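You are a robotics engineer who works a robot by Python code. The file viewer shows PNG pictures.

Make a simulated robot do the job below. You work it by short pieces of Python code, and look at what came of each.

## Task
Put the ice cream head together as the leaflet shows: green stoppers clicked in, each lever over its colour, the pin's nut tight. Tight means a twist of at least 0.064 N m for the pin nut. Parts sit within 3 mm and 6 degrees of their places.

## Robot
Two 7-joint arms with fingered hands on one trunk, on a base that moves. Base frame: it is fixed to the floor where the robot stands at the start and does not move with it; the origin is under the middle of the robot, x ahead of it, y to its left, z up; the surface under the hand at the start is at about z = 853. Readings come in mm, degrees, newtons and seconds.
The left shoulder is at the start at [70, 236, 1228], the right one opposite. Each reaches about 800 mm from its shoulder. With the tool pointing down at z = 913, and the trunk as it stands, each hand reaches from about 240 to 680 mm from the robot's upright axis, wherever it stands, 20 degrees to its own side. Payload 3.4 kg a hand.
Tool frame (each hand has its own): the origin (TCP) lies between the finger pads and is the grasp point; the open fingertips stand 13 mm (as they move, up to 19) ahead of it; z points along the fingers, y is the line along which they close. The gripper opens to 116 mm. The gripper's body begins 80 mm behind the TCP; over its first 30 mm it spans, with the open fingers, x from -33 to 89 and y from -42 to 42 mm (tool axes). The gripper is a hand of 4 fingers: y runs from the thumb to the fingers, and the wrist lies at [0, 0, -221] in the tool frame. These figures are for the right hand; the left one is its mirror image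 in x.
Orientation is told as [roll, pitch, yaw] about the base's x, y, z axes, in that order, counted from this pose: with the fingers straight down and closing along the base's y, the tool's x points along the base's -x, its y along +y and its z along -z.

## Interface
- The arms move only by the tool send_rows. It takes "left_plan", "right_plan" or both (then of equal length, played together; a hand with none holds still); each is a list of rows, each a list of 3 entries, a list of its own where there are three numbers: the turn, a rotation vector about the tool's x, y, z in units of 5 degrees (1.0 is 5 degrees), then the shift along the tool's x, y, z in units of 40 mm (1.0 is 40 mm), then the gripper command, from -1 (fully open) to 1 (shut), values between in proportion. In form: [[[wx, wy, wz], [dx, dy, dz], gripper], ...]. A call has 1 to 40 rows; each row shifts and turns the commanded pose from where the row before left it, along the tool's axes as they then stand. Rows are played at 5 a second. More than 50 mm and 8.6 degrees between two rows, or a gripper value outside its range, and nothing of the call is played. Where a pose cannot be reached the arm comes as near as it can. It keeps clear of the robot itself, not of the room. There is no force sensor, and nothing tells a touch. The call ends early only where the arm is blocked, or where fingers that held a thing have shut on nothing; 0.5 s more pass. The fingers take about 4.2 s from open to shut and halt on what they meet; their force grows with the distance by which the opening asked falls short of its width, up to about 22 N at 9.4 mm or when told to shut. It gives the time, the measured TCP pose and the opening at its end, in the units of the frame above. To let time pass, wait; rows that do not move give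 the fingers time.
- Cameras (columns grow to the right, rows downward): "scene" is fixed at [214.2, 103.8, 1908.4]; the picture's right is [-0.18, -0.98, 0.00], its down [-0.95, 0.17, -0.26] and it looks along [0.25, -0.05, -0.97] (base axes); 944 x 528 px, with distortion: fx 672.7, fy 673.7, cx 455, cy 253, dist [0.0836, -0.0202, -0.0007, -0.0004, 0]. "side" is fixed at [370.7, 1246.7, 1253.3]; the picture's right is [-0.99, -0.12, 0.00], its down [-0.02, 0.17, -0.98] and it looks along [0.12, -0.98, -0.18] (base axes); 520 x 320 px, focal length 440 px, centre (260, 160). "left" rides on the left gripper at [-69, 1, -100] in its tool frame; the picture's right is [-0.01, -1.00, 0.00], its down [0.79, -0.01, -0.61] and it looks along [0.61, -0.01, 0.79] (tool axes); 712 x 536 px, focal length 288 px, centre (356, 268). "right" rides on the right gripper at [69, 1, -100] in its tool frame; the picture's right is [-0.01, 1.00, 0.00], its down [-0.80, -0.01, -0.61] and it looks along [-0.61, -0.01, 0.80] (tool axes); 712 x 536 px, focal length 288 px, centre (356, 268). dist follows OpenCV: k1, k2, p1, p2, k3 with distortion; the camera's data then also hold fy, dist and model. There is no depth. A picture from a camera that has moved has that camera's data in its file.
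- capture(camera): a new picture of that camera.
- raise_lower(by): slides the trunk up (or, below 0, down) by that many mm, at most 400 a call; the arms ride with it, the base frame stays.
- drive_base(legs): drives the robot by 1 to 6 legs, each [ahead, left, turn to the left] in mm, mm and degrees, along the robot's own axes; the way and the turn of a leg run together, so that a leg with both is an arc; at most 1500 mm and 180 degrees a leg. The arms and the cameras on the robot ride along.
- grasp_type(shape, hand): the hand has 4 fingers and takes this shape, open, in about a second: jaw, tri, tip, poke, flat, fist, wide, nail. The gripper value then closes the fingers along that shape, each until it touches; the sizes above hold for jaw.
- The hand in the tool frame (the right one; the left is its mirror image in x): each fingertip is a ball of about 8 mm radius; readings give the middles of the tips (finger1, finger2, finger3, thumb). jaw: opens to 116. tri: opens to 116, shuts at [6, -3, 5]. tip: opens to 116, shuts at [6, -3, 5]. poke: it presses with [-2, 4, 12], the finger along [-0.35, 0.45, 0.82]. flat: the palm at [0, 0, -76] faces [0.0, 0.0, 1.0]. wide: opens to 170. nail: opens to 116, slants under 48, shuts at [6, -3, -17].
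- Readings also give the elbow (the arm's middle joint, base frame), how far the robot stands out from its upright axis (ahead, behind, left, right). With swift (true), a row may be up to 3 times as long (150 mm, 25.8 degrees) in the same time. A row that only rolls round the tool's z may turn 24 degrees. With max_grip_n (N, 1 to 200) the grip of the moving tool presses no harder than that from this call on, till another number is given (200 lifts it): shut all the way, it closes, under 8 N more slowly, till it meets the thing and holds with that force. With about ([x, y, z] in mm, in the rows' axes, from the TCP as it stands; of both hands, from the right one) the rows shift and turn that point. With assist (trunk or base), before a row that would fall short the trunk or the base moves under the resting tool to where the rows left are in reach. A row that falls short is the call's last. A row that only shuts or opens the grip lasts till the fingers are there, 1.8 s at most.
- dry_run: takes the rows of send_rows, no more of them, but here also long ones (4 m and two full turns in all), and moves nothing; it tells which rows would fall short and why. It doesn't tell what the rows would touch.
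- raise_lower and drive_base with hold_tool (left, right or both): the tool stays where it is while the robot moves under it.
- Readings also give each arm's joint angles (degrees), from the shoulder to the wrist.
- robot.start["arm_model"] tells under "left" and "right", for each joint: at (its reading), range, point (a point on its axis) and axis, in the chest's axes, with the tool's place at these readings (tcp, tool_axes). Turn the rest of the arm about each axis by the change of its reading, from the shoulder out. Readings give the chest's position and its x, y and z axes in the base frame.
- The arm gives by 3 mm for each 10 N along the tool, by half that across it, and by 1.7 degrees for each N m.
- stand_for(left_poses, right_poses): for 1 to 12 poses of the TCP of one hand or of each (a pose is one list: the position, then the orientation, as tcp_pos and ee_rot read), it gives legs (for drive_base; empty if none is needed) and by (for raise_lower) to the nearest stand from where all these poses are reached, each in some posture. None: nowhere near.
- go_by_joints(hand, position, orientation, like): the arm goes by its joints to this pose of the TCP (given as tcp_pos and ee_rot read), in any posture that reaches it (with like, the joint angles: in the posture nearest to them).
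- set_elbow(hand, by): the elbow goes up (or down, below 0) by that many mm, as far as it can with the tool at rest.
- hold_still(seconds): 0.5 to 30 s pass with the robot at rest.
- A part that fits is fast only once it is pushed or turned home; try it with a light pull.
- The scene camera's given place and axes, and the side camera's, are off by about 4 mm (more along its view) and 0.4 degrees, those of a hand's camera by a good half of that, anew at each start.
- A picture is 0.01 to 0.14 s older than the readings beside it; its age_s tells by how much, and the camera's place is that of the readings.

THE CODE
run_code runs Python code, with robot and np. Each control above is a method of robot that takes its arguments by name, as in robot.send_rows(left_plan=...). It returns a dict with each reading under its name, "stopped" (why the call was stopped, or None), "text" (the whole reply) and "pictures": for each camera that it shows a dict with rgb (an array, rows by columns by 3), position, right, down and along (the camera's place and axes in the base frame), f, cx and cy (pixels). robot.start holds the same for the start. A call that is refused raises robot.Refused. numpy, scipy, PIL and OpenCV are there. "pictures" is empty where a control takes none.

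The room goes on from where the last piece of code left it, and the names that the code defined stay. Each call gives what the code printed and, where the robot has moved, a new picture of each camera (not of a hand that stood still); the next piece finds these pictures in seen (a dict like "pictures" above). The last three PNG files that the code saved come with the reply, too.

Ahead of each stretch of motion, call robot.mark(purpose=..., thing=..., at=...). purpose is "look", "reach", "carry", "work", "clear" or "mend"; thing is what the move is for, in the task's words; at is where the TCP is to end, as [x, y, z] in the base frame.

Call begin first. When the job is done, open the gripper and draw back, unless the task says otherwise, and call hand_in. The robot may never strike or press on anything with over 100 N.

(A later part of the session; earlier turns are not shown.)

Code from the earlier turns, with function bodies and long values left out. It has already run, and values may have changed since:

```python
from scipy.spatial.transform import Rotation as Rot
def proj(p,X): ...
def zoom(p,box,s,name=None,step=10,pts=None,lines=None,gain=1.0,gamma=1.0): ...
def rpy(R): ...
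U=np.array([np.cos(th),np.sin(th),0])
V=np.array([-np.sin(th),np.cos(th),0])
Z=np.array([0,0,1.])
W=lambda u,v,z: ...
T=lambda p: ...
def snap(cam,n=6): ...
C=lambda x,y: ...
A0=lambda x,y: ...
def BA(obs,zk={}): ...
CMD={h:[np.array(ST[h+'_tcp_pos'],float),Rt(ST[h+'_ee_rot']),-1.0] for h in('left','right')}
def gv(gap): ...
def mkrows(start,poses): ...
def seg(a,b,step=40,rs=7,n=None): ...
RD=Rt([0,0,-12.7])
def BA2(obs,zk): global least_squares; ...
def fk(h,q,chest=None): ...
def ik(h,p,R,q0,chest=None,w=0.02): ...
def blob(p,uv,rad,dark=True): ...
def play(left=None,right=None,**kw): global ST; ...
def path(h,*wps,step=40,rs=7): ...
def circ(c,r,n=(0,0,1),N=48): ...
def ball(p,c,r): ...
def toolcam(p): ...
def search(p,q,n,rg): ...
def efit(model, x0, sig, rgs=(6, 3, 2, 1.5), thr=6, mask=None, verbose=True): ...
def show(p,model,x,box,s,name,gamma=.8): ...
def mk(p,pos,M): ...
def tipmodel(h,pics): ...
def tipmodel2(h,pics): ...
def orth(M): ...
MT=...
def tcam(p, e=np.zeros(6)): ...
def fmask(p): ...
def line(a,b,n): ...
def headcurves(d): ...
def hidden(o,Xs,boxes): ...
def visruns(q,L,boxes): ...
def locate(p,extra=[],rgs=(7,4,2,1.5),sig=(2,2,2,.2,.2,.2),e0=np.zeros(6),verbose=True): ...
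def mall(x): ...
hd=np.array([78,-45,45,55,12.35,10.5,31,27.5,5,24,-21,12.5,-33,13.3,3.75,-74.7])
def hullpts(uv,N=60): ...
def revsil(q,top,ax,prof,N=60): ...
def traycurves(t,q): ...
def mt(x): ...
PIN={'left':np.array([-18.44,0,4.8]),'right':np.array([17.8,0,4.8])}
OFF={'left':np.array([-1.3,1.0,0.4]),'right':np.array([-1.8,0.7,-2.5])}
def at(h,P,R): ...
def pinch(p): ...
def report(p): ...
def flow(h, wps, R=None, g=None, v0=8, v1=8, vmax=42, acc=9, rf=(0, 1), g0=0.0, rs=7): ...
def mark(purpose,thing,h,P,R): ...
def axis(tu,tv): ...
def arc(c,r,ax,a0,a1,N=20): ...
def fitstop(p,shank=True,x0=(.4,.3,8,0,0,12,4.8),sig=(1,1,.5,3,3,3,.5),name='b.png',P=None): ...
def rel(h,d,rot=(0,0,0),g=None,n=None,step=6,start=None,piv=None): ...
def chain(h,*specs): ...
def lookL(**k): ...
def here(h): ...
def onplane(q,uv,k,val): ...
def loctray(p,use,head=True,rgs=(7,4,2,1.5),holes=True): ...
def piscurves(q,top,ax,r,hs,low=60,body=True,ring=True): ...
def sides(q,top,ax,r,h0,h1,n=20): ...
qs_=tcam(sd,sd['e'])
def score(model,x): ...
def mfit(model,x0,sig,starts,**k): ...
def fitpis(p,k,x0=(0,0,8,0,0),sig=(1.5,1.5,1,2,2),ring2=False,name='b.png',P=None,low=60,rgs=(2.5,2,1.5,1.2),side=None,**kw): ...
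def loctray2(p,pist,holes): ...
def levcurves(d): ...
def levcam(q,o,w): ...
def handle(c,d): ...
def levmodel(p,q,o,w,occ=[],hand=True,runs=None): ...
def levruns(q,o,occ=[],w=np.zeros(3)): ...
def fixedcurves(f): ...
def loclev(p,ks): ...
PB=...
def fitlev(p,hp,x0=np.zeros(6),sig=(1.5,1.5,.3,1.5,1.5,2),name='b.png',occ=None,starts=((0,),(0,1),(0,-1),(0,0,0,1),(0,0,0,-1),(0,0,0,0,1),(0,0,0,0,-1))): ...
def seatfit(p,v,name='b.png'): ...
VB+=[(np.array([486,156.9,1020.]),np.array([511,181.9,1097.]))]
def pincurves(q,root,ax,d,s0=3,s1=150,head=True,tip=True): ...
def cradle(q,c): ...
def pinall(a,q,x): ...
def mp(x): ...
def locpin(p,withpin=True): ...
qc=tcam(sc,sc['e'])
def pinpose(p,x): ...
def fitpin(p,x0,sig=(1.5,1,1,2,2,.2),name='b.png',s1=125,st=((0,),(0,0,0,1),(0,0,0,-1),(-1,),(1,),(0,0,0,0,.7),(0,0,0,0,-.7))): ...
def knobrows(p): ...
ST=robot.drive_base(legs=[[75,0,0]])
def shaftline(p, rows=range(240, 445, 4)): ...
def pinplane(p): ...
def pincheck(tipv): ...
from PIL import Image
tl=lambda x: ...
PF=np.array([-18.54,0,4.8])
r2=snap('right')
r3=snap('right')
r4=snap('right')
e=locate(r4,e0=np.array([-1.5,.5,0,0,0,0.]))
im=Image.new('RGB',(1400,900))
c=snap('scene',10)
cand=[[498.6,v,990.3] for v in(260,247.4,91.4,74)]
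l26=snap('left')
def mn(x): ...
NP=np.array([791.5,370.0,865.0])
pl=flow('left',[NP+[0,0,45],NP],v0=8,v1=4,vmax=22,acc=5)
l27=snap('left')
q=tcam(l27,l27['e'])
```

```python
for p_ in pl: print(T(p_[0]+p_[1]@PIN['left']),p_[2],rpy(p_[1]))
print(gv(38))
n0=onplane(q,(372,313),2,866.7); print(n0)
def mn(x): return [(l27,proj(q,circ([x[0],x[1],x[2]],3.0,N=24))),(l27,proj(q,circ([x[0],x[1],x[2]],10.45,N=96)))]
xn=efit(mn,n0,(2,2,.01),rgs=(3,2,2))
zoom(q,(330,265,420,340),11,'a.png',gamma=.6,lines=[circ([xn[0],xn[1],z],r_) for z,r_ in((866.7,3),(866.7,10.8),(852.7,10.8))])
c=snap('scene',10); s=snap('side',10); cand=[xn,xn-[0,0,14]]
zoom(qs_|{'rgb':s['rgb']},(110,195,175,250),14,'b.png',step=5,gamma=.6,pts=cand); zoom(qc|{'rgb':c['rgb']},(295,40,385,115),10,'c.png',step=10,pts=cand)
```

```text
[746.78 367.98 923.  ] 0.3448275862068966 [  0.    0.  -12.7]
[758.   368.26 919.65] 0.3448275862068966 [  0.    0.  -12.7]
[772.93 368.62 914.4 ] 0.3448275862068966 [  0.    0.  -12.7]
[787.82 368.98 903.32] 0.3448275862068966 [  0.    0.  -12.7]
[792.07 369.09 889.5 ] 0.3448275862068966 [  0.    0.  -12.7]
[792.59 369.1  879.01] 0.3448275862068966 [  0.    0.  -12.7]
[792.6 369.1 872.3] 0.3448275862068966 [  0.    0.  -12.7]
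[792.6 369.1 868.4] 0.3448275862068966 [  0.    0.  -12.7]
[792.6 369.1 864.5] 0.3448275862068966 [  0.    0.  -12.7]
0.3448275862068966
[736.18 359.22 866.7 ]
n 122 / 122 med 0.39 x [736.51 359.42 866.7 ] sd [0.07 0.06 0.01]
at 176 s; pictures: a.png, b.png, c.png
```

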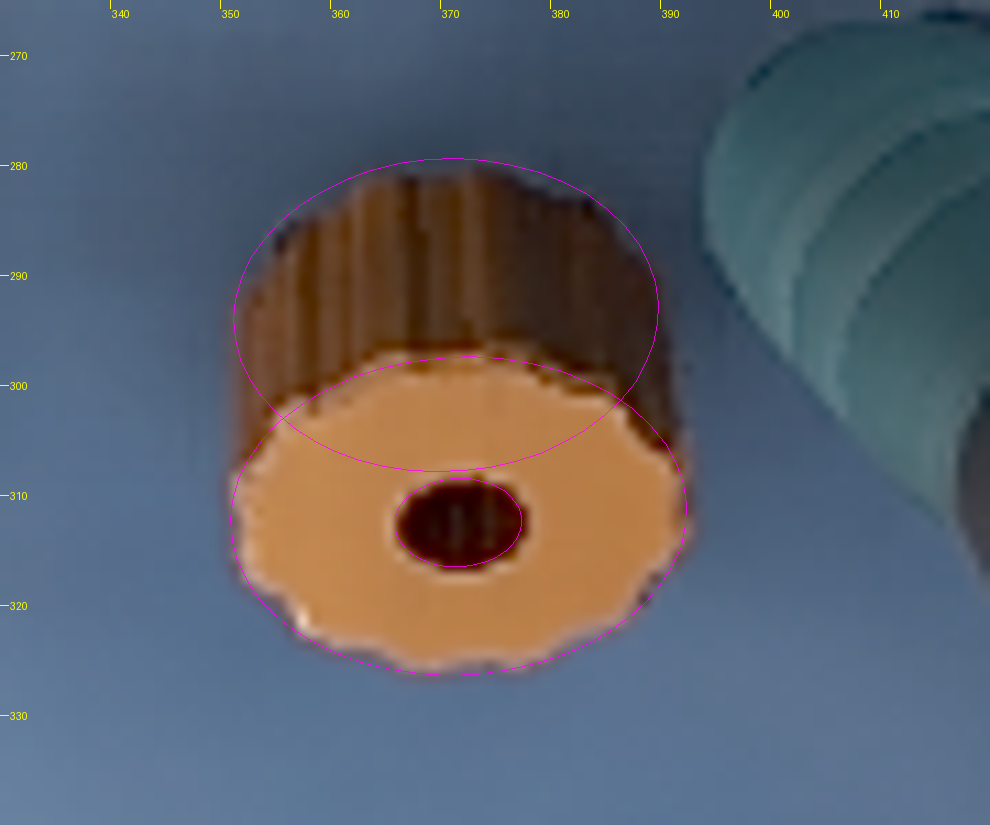

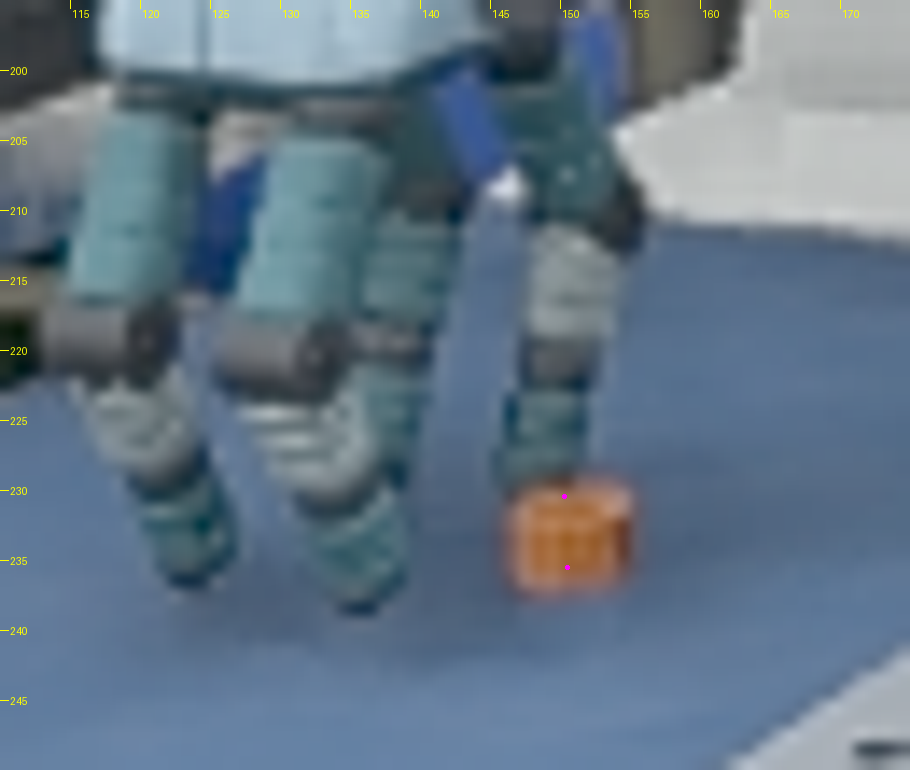

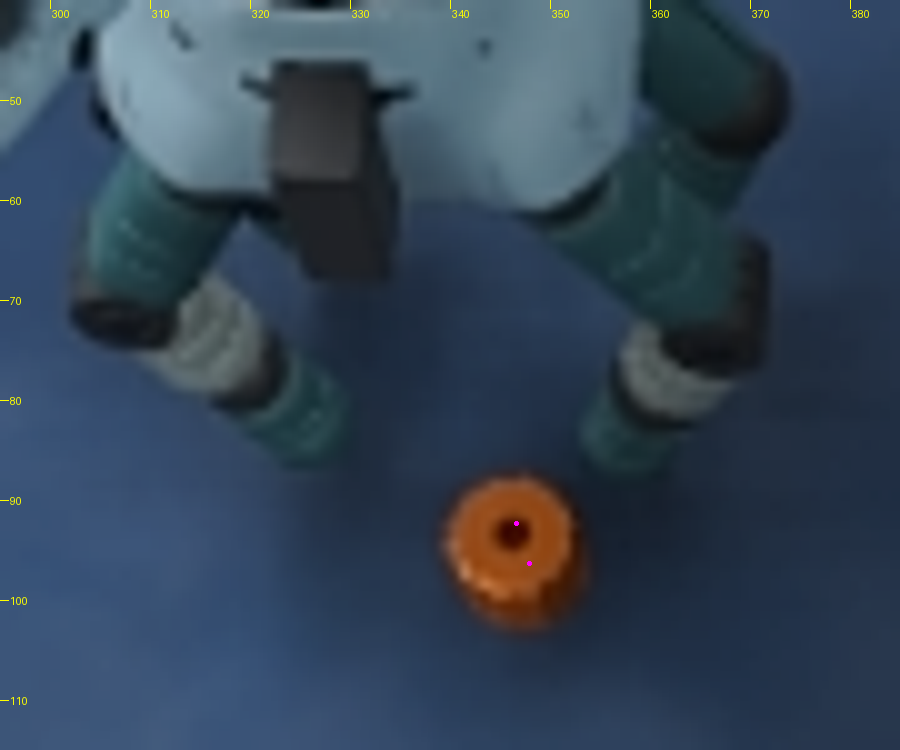

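```python
NP=np.array([735.8,359.7,880.0]); h0=here('left')
pl=flow('left',[h0+[-4,0,22],NP+[0,0,7],NP],v0=3,v1=3,vmax=7,acc=2)
print(len(pl))
mark('mend','pin nut','left',NP,RD)
play(left=pl)
l28=snap('left'); loctray(l28,[5,6,7]); q=tcam(l28,l28['e'])
def mn(x): return [(l28,proj(q,circ([x[0],x[1],x[2]],3.0,N=24))),(l28,proj(q,circ([x[0],x[1],x[2]],10.45,N=96)))]
xn=efit(mn,[735.8,359.7,866.7],(3,3,.01),rgs=(6,3,2,2))
zoom(q,(270,140,440,290),6,'a.png',lines=[circ([xn[0],xn[1],z],r_) for z,r_ in((866.7,3),(866.7,10.8),(852.7,10.8))],pts=[pinch(l28)])
print(ST['right_tcp_pos'],ST['chest position'])
```

```text
13
left cmd [718.46 358.8  884.3 ] read [719.52 357.43 886.6 ] [0.1, -0.1, -12.5] gap 37.6 tips [[-19.2, 27.8, 5.3], [19.8, 26.3, 5.8], [19.1, -26.8, 4.7], [-18.0, -26.8, 4.5]] q [90.6, 30.5, -113.9, 70.3, -81.3, 67.8, -52.3]
stopped: None t 179.4
>> left joints allow a turn about the tool's z of: [120.0, -230.0]
n 75 / 162 med 0.13 x [-1.8   2.05  0.43 -0.05  0.13  0.02] sd [0.3  0.28 0.34 0.06 0.13 0.11]
pinch [736.16 359.55 882.22] rpy [0.05 0.03 0.22] true-cmd pinch [-0.74  0.75  2.72]
n 122 / 122 med 0.5 x [735.63 360.51 866.7 ] sd [0.05 0.05 0.01]
[501.4, -51.4, 990.7] [190.3, 112.4, 1227.8]
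at 179 s; pictures: scene, left, side, a.png
```

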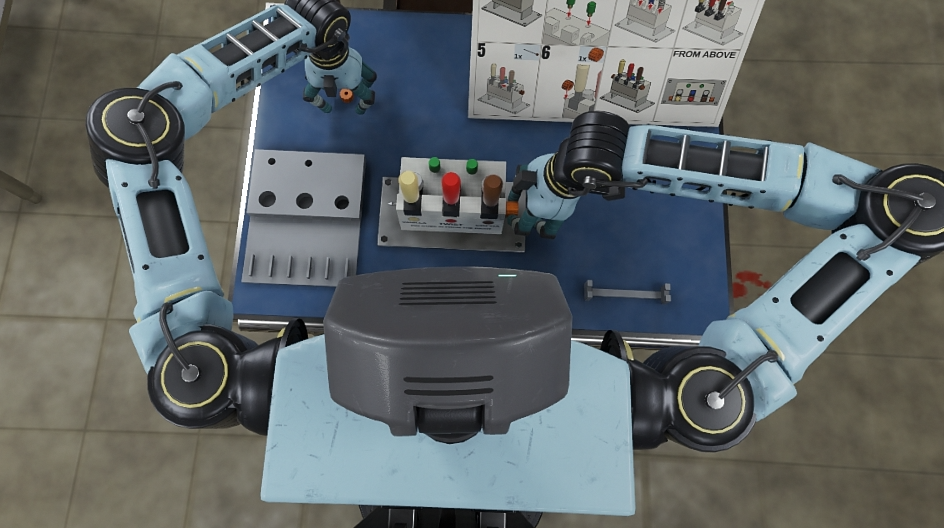

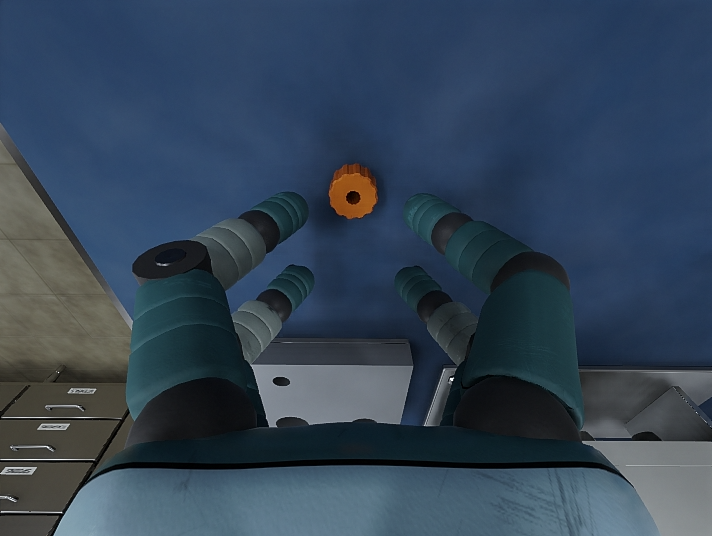

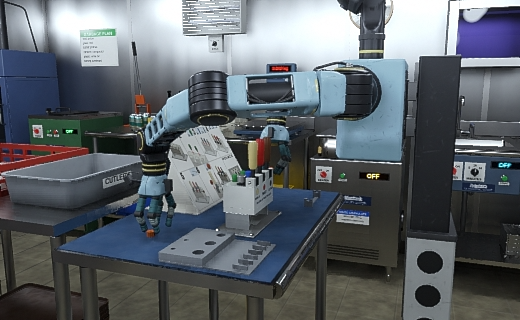

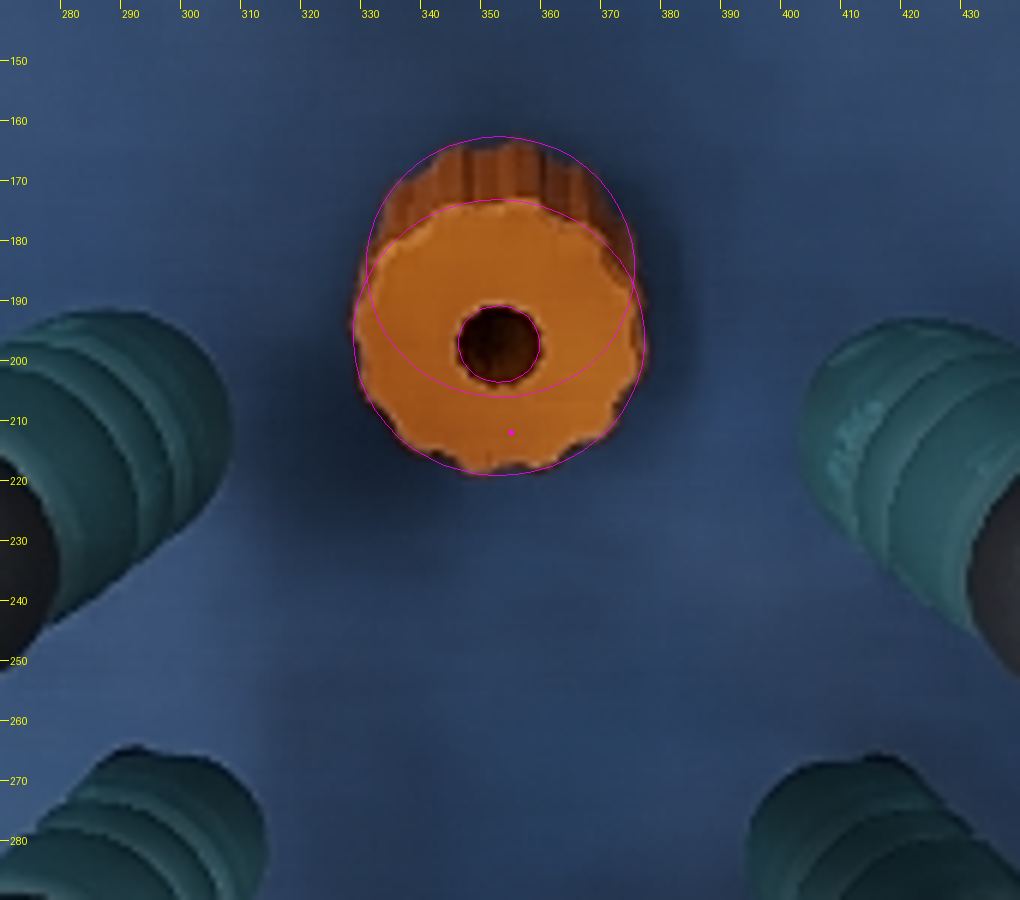

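```python
pl=chain('left',dict(d=[-.4,.9,-12],n=3),dict(d=[0,0,-6],n=3,g=gv(29)))
robot.mark(purpose='reach',thing='pin nut',at=[float(x) for x in pl[-1][0]])
play(left=pl)
l29=snap('left'); loctray(l29,[5,6,7]); q=tcam(l29,l29['e'])
def mn(x): return [(l29,proj(q,circ([x[0],x[1],x[2]],3.0,N=24))),(l29,proj(q,circ([x[0],x[1],x[2]],10.45,N=96)))]
xn=efit(mn,[735.8,360.2,866.7],(3,3,.01),rgs=(6,3,2,2))
zoom(q,(270,140,440,290),6,'a.png',lines=[circ([xn[0],xn[1],z],r_) for z,r_ in((866.7,3),(866.7,10.8),(852.7,10.8))],pts=[pinch(l29)])
s=snap('side',10)
zoom(qs_|{'rgb':s['rgb']},(125,200,185,250),14,'b.png',step=5,gamma=.6)
```

```text
left cmd [718.06 359.7  866.3 ] read [717.99 359.24 868.8 ] [0.1, -0.1, -12.5] gap 27.9 tips [[-19.0, 22.2, 4.8], [19.4, 21.8, 5.5], [19.6, -21.9, 4.7], [-18.0, -22.0, 5.0]] q [89.1, 29.2, -115.7, 68.4, -80.7, 65.4, -53.0]
stopped: None t 181.1
>> left joints allow a turn about the tool's z of: [110.0, -230.0]
n 68 / 152 med 0.19 x [-0.54  1.15 -0.18 -0.1   0.11 -0.02] sd [0.3  0.29 0.31 0.05 0.13 0.11]
pinch [735.89 360.44 863.82] rpy [0.   0.01 0.18] true-cmd pinch [-0.61  0.74  2.32]
n 122 / 122 med 0.54 x [735.29 360.17 866.7 ] sd [0.05 0.05 0.01]
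at 181 s; pictures: scene, left, side, a.png, b.png
```

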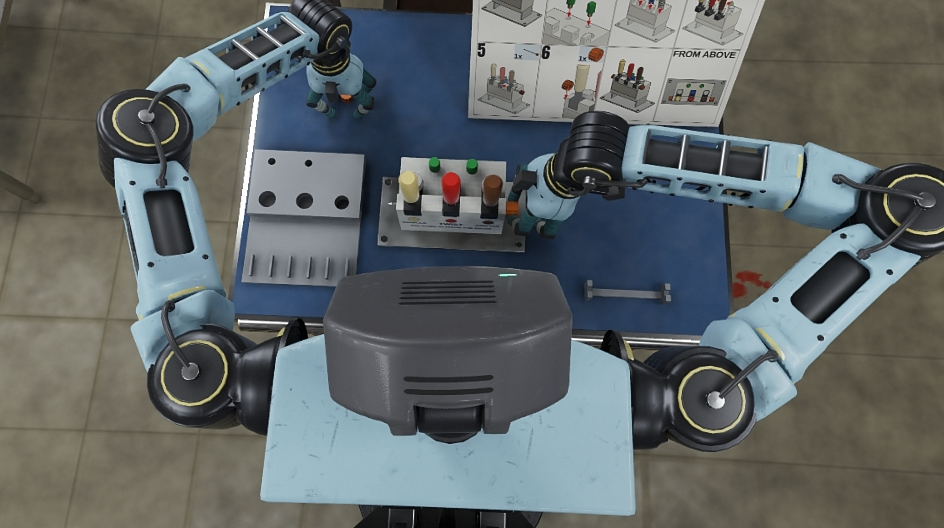

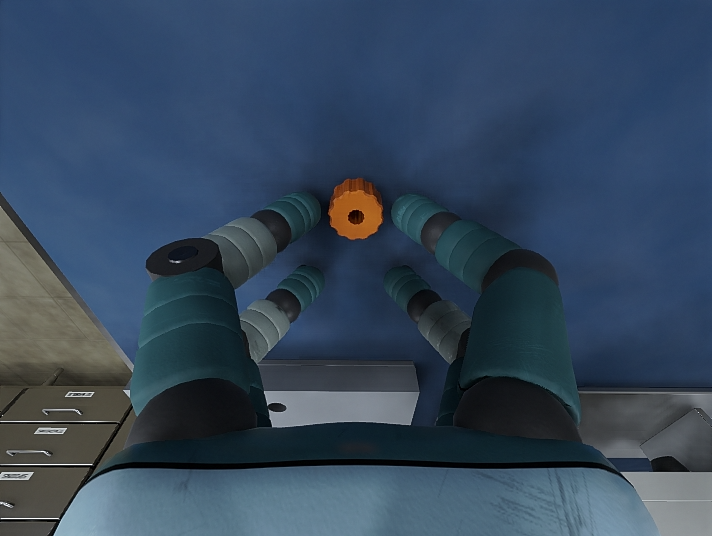

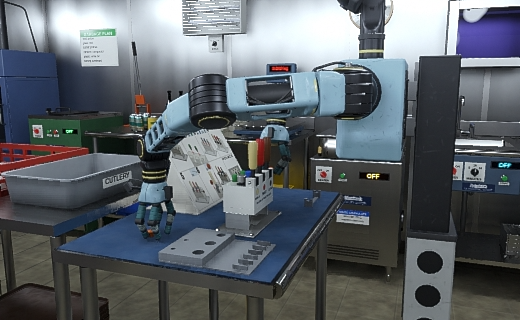

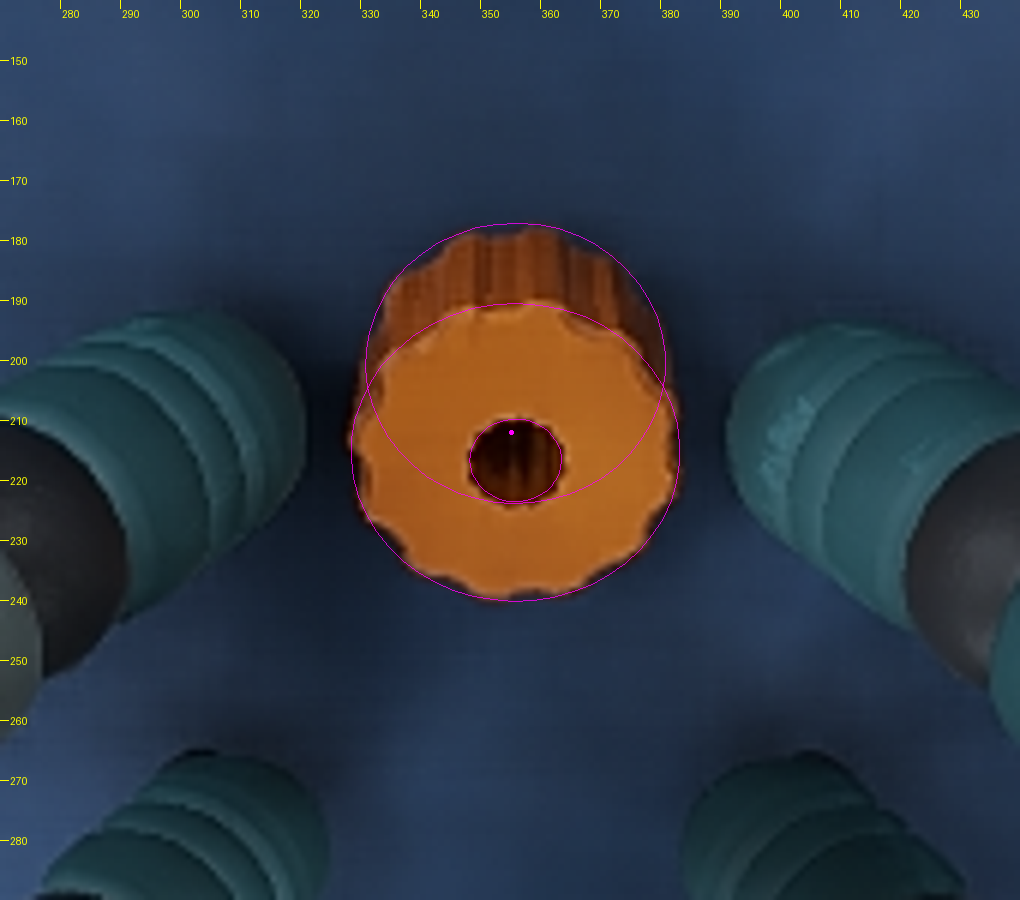

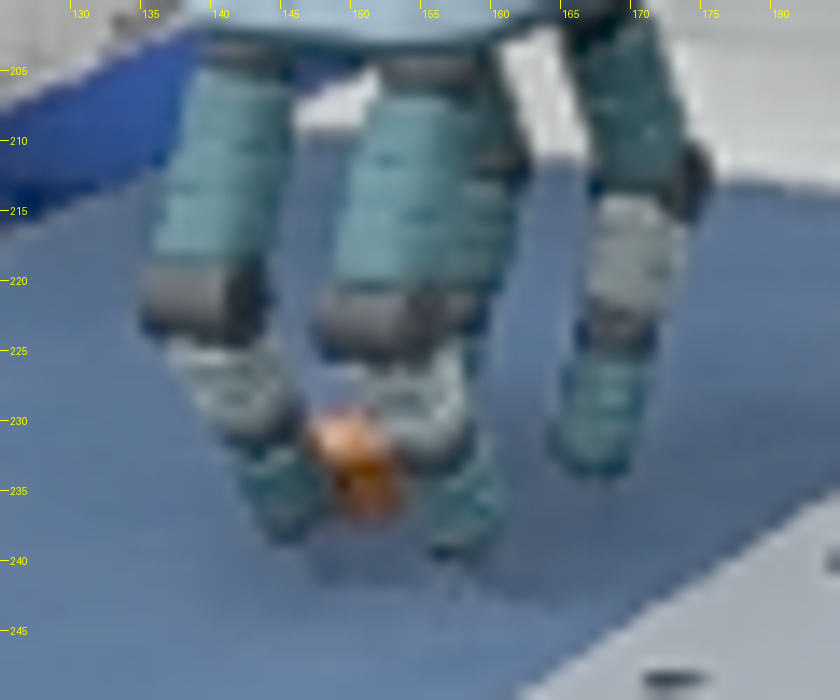

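```python
pl=chain('left',dict(d=[-.5,-.2,-1.9],n=2),dict(d=[0,0,0],n=1,g=gv(14)),dict(d=[0,0,0],n=1))
robot.mark(purpose='reach',thing='pin nut',at=[float(x) for x in pl[-1][0]])
play(left=pl)
l30=snap('left')
pl=chain('left',dict(d=[0,0,6],n=2),dict(d=[0,0,32],n=4))
robot.mark(purpose='carry',thing='pin nut',at=[float(x) for x in pl[-1][0]])
play(left=pl)
l31=snap('left')
im=Image.new('RGB',(1400,770)); im.paste(zoom(l30,(305,155,405,265),7),(0,0)); im.paste(zoom(l31,(305,155,405,265),7),(700,0)); im.save('a.png')
```

```text
left cmd [717.56 359.5  864.4 ] read [718.26 357.14 867.4 ] [0.1, -0.1, -12.5] gap 16.2 tips [[-19.2, 15.5, 4.5], [18.5, 7.5, 0.5], [18.8, -6.4, 0.9], [-17.3, -16.6, 3.2]] q [89.0, 29.2, -115.8, 68.6, -80.9, 65.1, -52.8]
stopped: None t 182.9
>> left joints allow a turn about the tool's z of: [120.0, -230.0]
left cmd [717.56 359.5  902.4 ] read [717.34 358.47 905.1 ] [0.1, -0.1, -12.5] gap 16.4 tips [[-19.0, 15.8, 4.4], [19.7, 8.1, 1.8], [19.4, -8.1, 0.7], [-17.3, -16.6, 3.2]] q [93.1, 31.3, -114.5, 72.1, -80.1, 69.1, -51.9]
stopped: None t 184.9
>> left joints allow a turn about the tool's z of: [120.0, -230.0]
at 185 s; pictures: scene, left, side, a.png
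```

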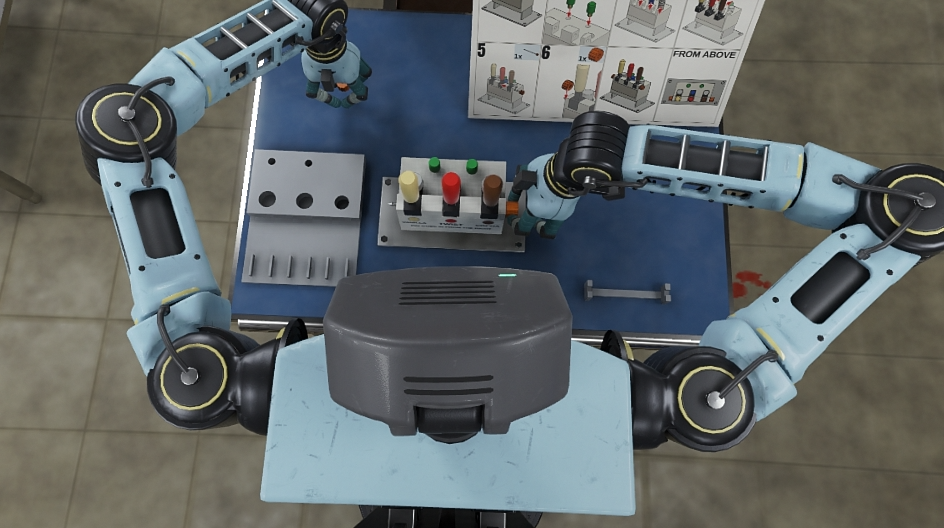

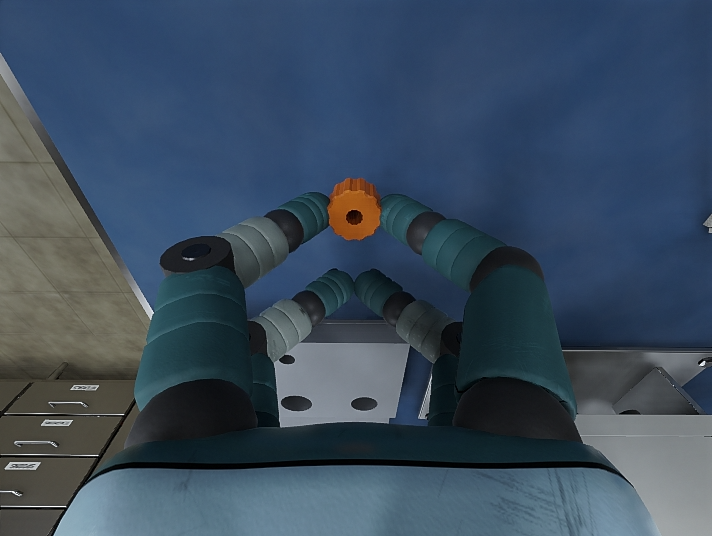

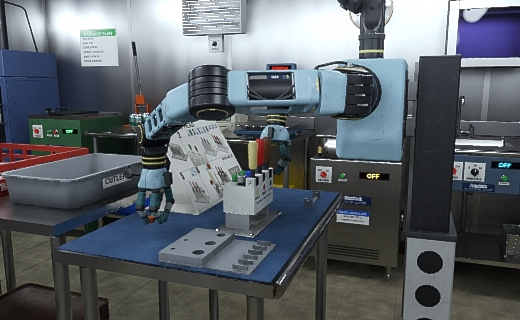

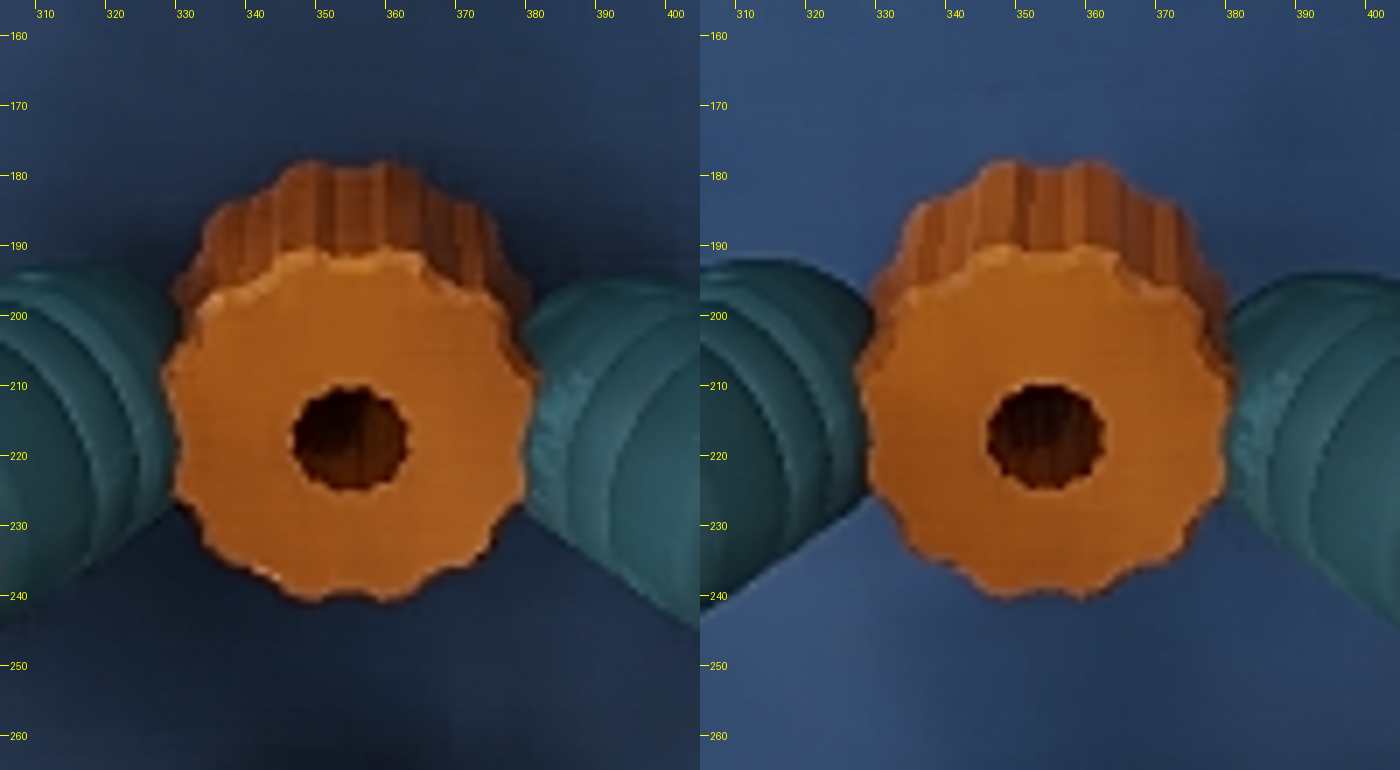

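```python
print([ (j['range']) for j in robot.start['arm_model']['left']['joints']] if 'joints' in robot.start['arm_model']['left'] else robot.start['arm_model']['left'])
def toolcam(p): return mk(p,MT[p['cam']][0],MT[p['cam']][1])
def gear(c,ph,r=10.55,a=.42,R=np.eye(3),t0=0,t1=360,N=144):
    t=np.radians(np.linspace(t0,t1,N+1)); rr=r+a*np.cos(12*(t-np.radians(ph))); return np.array(c)+np.c_[rr*np.cos(t),rr*np.sin(t),0*t]@R.T
def nutfit(p,x0=(-18.2,0,.4,15,0),sig=(2,2,3,8,8),rgs=(3,2,1.5,1.5),Hn=13.,name=None):
    q=toolcam(p)
    def cur(x):
        R=Rot.from_rotvec([0,np.radians(x[4]),0]).as_matrix(); c=np.array(x[:3])
        return [circ(c,3.2,R[:,2],N=24),gear(c,x[3],R=R),gear(c+R[:,2]*Hn,x[3],R=R,t0=115,t1=245,N=52)]
    x=efit(lambda x:[(p,proj(q,k)) for k in cur(x)],x0,sig,rgs=rgs)
    if name: zoom(q,(305,155,405,265),8,name,lines=cur(x))
    return x
x29=nutfit(l29,x0=(-18,0,2,5,0)); x30=nutfit(l30); x31=nutfit(l31,name='a.png')
```

```text
{'at': [-4.64, 131.48, 16.68, 101.66, -47.63, 89.95, -70.27], 'range': [[-66.0, 170.0], [-23.0, 147.0], [-147.0, 147.0], [2.0, 144.0], [-164.0, 164.0], [-115.0, 115.0], [-172.0, 172.0]], 'point': [[67.5, 168.0, 0.4], [67.5, 234.9, 0.4], [71.8, 296.3, 54.7], [109.7, 434.2, 185.2], [208.2, 421.3, 204.8], [402.5, 351.7, 205.2], [402.7, 351.7, 150.2]], 'axis': [[0.0, -1.0, -0.0009], [0.9969, 0.0001, -0.0789], [-0.0523, -0.7486, -0.661], [0.2295, 0.6352, -0.7375], [-0.9413, 0.3376, -0.0022], [0.3376, 0.9413, 0.0019], [-0.0034, -0.0008, 1.0]], 'slides': [False, False, False, False, False, False, False], 'tcp': [403.2, 351.8, -16.2], 'tool_axes': [[-1.0, -0.0001, -0.0034], [-0.0001, 1.0, 0.0008], [0.0034, 0.0008, -1.0]]}
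n 222 / 223 med 0.2 x [-17.95  -0.29   2.14   9.31   0.48] sd [0.1  0.03 0.21 0.36 0.27]
n 216 / 223 med 0.25 x [-18.83   0.11  -0.1   14.81   0.48] sd [0.1  0.03 0.22 0.37 0.27]
n 221 / 223 med 0.25 x [-18.67   0.36   0.64  15.34   0.92] sd [0.11 0.03 0.23 0.39 0.27]
at 185 s; pictures: a.png
```

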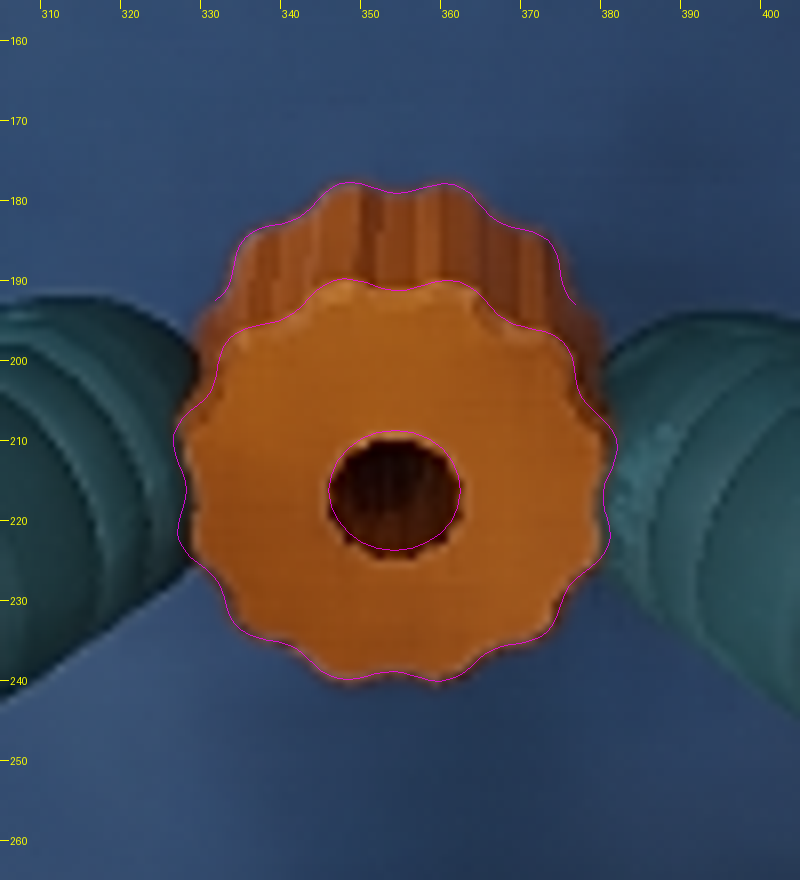

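```python
def RN(phi): # tool z along -V; phi=0 camera up
    return np.c_[-Z,U,-V]@Rot.from_rotvec([0,0,np.radians(phi)]).as_matrix()
def carry(roll,P1,n=30):
    a=CMD['left']; P0=here('left'); out=[]
    C=[P0,P0+[0,10,95],np.array(P1)+[30,95,15],np.array(P1)]
    t=np.arange(1,n+1)/n
    sp=np.minimum(1,np.minimum((np.arange(n)+1)/3,(n-np.arange(n))/5)); f=np.cumsum(sp)/sp.sum()
    for k in range(n):
        s_=f[k]; P=(1-s_)**3*C[0]+3*(1-s_)**2*s_*C[1]+3*(1-s_)*s_**2*C[2]+s_**3*C[3]
        Q=Rot.from_rotvec(-U*np.pi/2*s_).as_matrix()@a[1]@Rot.from_rotvec([0,0,np.radians(roll)*s_]).as_matrix()
        out.append((W(*at('left',P,Q)),Q,a[2]))
    return out
OFF['left']=np.array([-1.1,1.2,0.5])
pl=carry(-180,[498.6,292,990.3],n=30)
print(np.abs(pl[-1][1]-RN(-270)).max())
qq=np.array(ST['left_joint angles'])
for k,p_ in enumerate(pl):
    qq,err,el=ik('left',p_[0],p_[1],qq)
    if k%3==2: print(k,T(p_[0]),qq.round(0),round(err,1),el)
print(robot.dry_run(left_plan=mkrows(CMD['left'],pl))['text'])
fut=rel('left',[0,-30,0],n=1,start=pl[-1]); fut+=rel('left',[0,-5,0],rot=(0,-280,0),n=8,start=fut[-1])
print(robot.dry_run(left_plan=mkrows(CMD['left'],pl+fut))['text'])
for p_ in fut:
    qq,err,el=ik('left',p_[0],p_[1],qq); print(T(p_[0]),qq.round(0),round(err,1),el)
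```

```text
3.0072644812008057e-16
2 [714.82 358.11 922.63] [  90.   37. -106.   74.  -80.   71.  -43.] 0.0 [ 460.02  531.07 1222.1 ]
5 [701.8  356.63 949.72] [ 88.  45. -99.  79. -75.  70. -27.] 0.0 [ 437.84  561.79 1218.41]
8 [680.61 355.93 972.61] [ 86.  53. -94.  85. -68.  69. -11.] 0.0 [ 410.53  590.04 1213.61]
11 [653.86 355.6  990.64] [ 82.  61. -90.  92. -60.  67.   4.] 0.0 [ 379.25  614.1  1208.34]
14 [ 624.01  354.6  1003.03] [ 77.  69. -88.  97. -50.  64.  17.] 0.0 [ 346.67  632.51 1203.92]
17 [ 593.45  351.23 1009.23] [ 71.  75. -86. 102. -39.  61.  27.] 0.0 [ 317.21  644.58 1201.07]
20 [ 564.57  343.39 1009.23] [ 65.  79. -86. 105. -27.  59.  35.] 0.0 [ 296.43  650.69 1198.24]
23 [ 539.88  328.84 1003.65] [ 57.  80. -86. 106. -15.  58.  42.] 0.0 [ 288.91  651.56 1190.68]
26 [522.97 307.43 994.53] [ 50.  77. -86. 105.  -5.  59.  48.] 0.0 [ 294.64  647.   1173.56]
29 [518.14 295.6  989.8 ] [ 46.  74. -85. 104.  -2.  60.  52.] 0.0 [ 299.41  642.67 1161.13]
every row is in reach
left fingertips at the last pose, as now bent (base frame): [[550.0, 173.0, 1006.0], [588.0, 168.0, 998.0], [588.0, 168.0, 982.0], [552.0, 173.0, 974.0]]
left hand would fall short: row 39 (row 39: joint 7 at its end (1 is at the shoulder); short by 4.0 mm and 8.0 degrees; another posture of the arm reaches the last pose; with assist the robot looks for a place from which the rows are in reach)
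left fingertips at the last pose, as now bent (base frame): [[558.0, 135.0, 993.0], [558.0, 139.0, 955.0], [543.0, 143.0, 952.0], [528.0, 143.0, 987.0]]
[518.14 265.6  989.8 ] [ 46.  71. -84. 107.  -3.  55.  53.] 0.0 [ 308.05  637.31 1151.83]
[ 514.81  264.98 1000.38] [ 41.  73. -78. 109.  -5.  54.  20.] 0.0 [ 299.65  640.04 1152.26]
[ 506.01  264.35 1007.13] [ 36.  74. -73. 112.  -6.  54. -13.] 0.0 [ 289.9   643.11 1153.72]
[ 494.93  263.73 1007.61] [ 30.  75. -68. 114.  -7.  53. -49.] 0.0 [ 280.83  645.29 1154.02]
[ 485.57  263.1  1001.65] [ 24.  75. -63. 115.  -9.  53. -84.] 0.0 [ 273.83  645.59 1150.4 ]
[481.33 262.48 991.41] [  18.   74.  -57.  114.  -11.   53. -119.] 0.0 [ 268.6   643.27 1140.54]
[483.73 261.85 980.58] [  11.   70.  -49.  112.  -16.   54. -151.] 0.0 [ 262.63  637.38 1122.94]
[491.91 261.23 973.09] [  -6.   57.  -25.  109.  -35.   61. -172.] 0.0 [ 232.3   609.97 1069.54]
[502.9  260.6  971.64] [  -6.   -5.   20.  110.  -90.  112. -172.] 21.6 [222.04 374.   955.34]
at 185 s; pictures: scene, side
```

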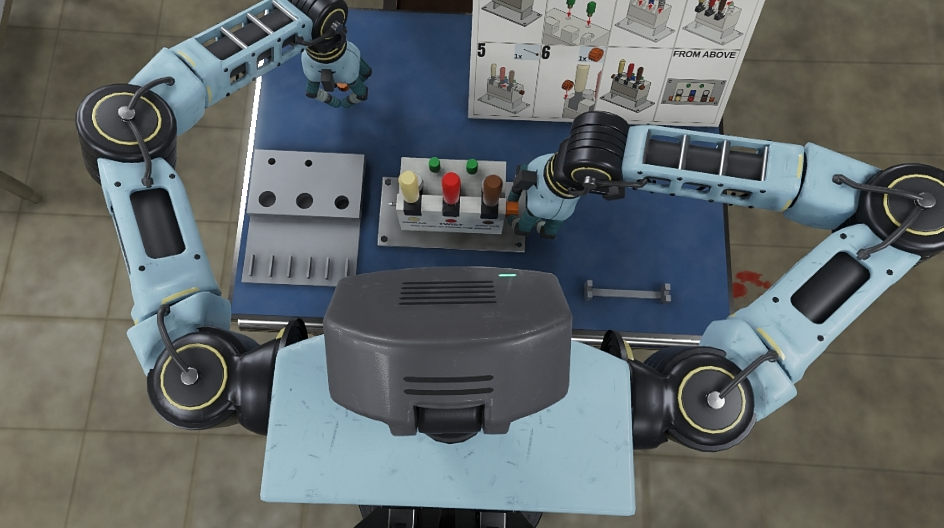

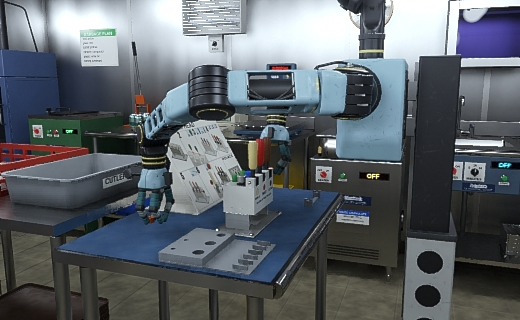

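```python
pl=carry(-270,[498.6,290,990.3],n=40)
d=robot.dry_run(left_plan=mkrows(CMD['left'],pl))['text']; print(d)
if d.startswith('every row'):
    robot.mark(purpose='carry',thing='pin nut',at=[float(x) for x in pl[-1][0]])
    play(left=pl)
    l32=lookL(extra=VB+PB); x32=nutfit(l32)
    q=tcam(l32,l32['e']); L,bx=headcurves(hd)
    zoom(q,(270,160,440,340),6,'a.png',lines=[l for l in L],pts=[[498.6,260,990.3]])
    print(ST['right_tcp_pos'],ST['chest position'])
```

```text
every row is in reach
left fingertips at the last pose, as now bent (base frame): [[566.0, 166.0, 991.0], [559.0, 172.0, 953.0], [544.0, 175.0, 953.0], [535.0, 174.0, 990.0]]
left cmd [499.7  293.6  971.36] read [498.64 290.94 973.1 ] [177.8, -89.8, 79.4] gap 15.6 tips [[-19.0, 15.8, 4.4], [19.5, 11.2, 3.4], [19.5, -9.4, 3.4], [-18.2, -17.4, 4.9]] q [77.5, 71.4, -125.5, 105.9, 11.9, 59.9, 127.2]
stopped: None t 193.9
>> left joints allow a turn about the tool's z of: [310.0, -50.0]
n 171 / 266 med 0.29 x [-0.69  2.01 -1.48 -0.18 -0.05  0.08] sd [0.12 0.25 0.13 0.07 0.07 0.08]
pinch [497.93 288.28 990.1 ] rpy [171.5  -89.62  98.47] true-cmd pinch [-1.77 -0.52  0.3 ]
n 217 / 223 med 0.3 x [-17.43  -0.14   2.29  15.71  -3.32] sd [0.11 0.04 0.24 0.42 0.29]
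[501.5, -51.2, 990.6] [189.6, 113.8, 1228.4]
at 194 s; pictures: scene, left, side, a.png
```

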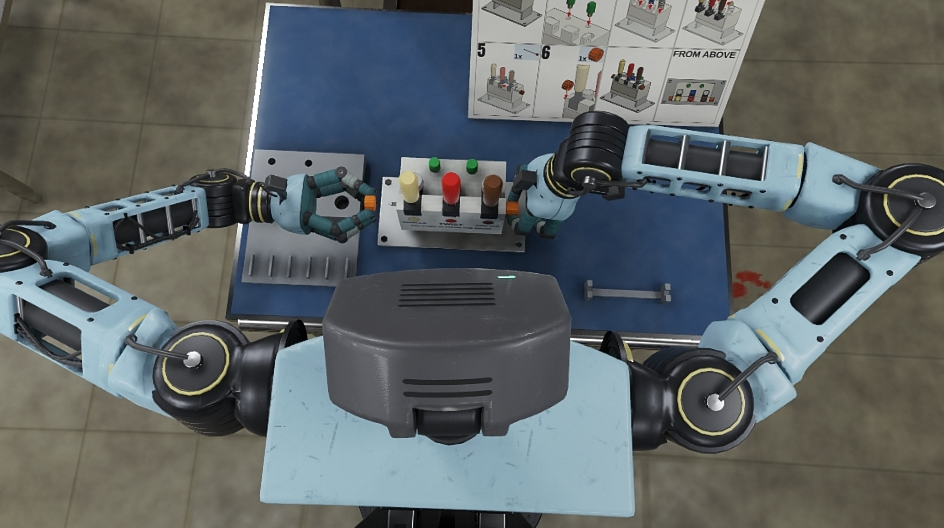

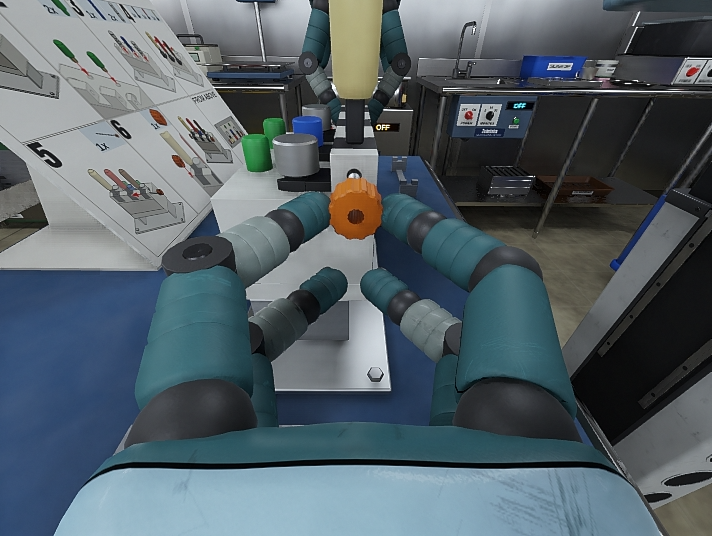

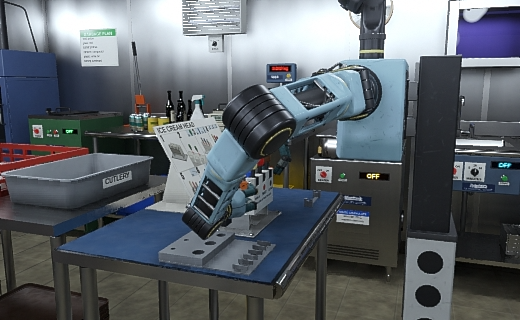

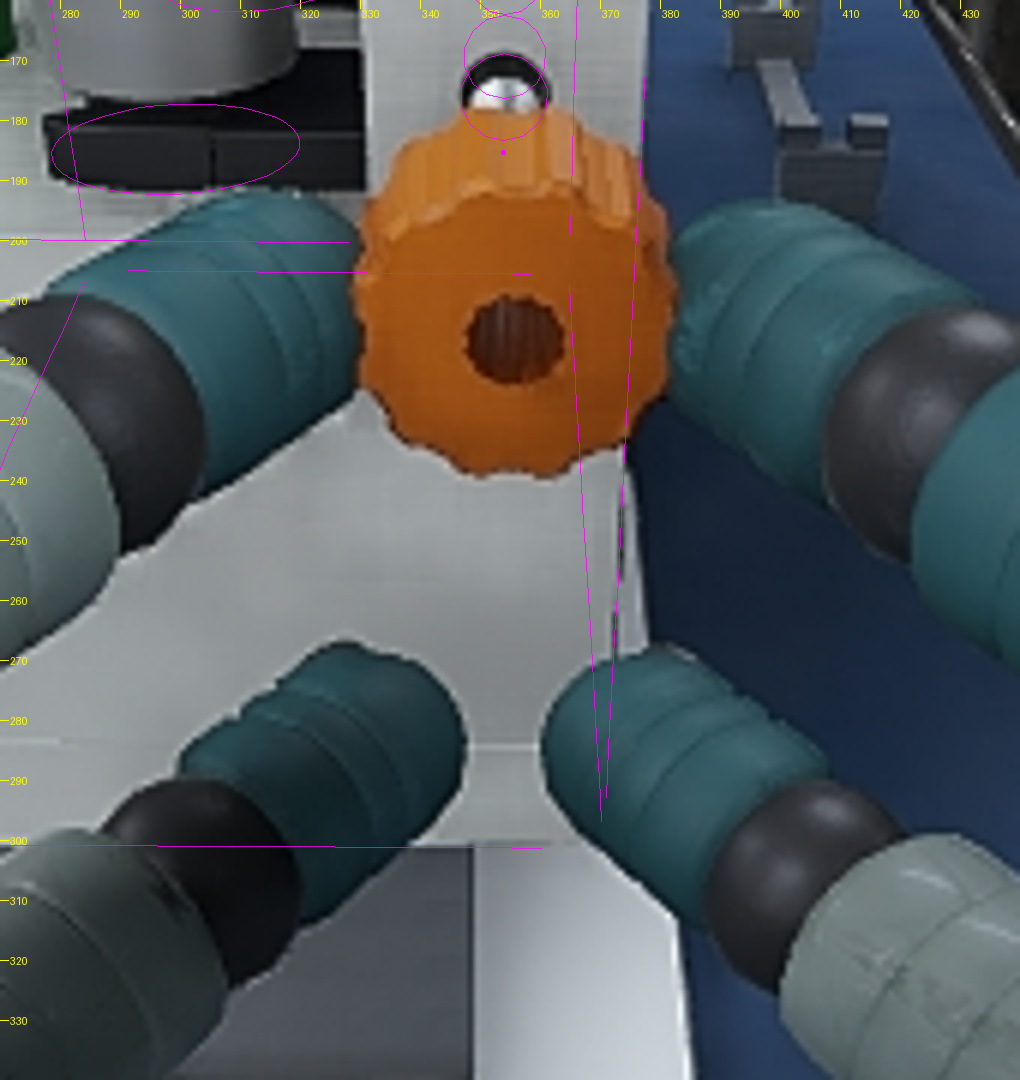

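```python
x32=nutfit(l32,x0=x31,name='b.png')
im=Image.new('RGB',(1400,770)); im.paste(zoom(l31,(305,155,405,265),7),(0,0)); im.paste(zoom(l32,(305,155,405,265),7),(700,0)); im.save('a.png')
c=snap('scene',12); q=tcam(l32,l32['e']); NF=np.array([-18.4,0,14.2])
cand=[[498.6,v,989.7] for v in(260,247.4)]+[q['t']+q['Rw']@NF]
print(cand[-1],q['Rw'][:,2])
zoom(qc|{'rgb':c['rgb']},(350,185,410,220),22,'c.png',step=5,pts=cand)
def nutrows(p):
    a=p['rgb'].astype(float); o=(a[...,0]-a[...,2])/(a[...,0]+a[...,2]+20)
    col=o[165:255,346:364].mean(1); th=lambda a_,b_:(a_+b_)/2
    t1=th(col[2:7].mean(),col[17:22].mean()); i=np.argmax(col>t1); t2=th(col[-8:].mean(),col[63:70].mean()); j=len(col)-1-np.argmax(col[::-1]>t2)
    h=a[203:232,340:370,0]; m=np.clip((np.median(h[[0,1,-1,-2]])*.85-h),0,None); m=np.minimum(m,m.max()*.3); yy,xx=np.mgrid[203:232,340:370]+.5
    return np.array([165.5+i-(col[i]-t1)/(col[i]-col[i-1]),165.5+j+(col[j]-t2)/(col[j]-col[j+1]),(m*xx).sum()/m.sum(),(m*yy).sum()/m.sum()])
for p in (l29,l30,l31,l32): print(nutrows(p))
```

```text
n 217 / 223 med 0.3 x [-17.44  -0.14   2.28  15.71  -3.32] sd [0.11 0.04 0.24 0.42 0.29]
[497.93 278.88 990.12] [-0.   -1.    0.01]
[178.79 239.31 356.04 217.13]
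[178.59 240.82 355.01 217.75]
[178.61 239.88 354.37 217.38]
[178.44 238.66 355.86 216.86]
at 194 s; pictures: b.png, a.png, c.png
```

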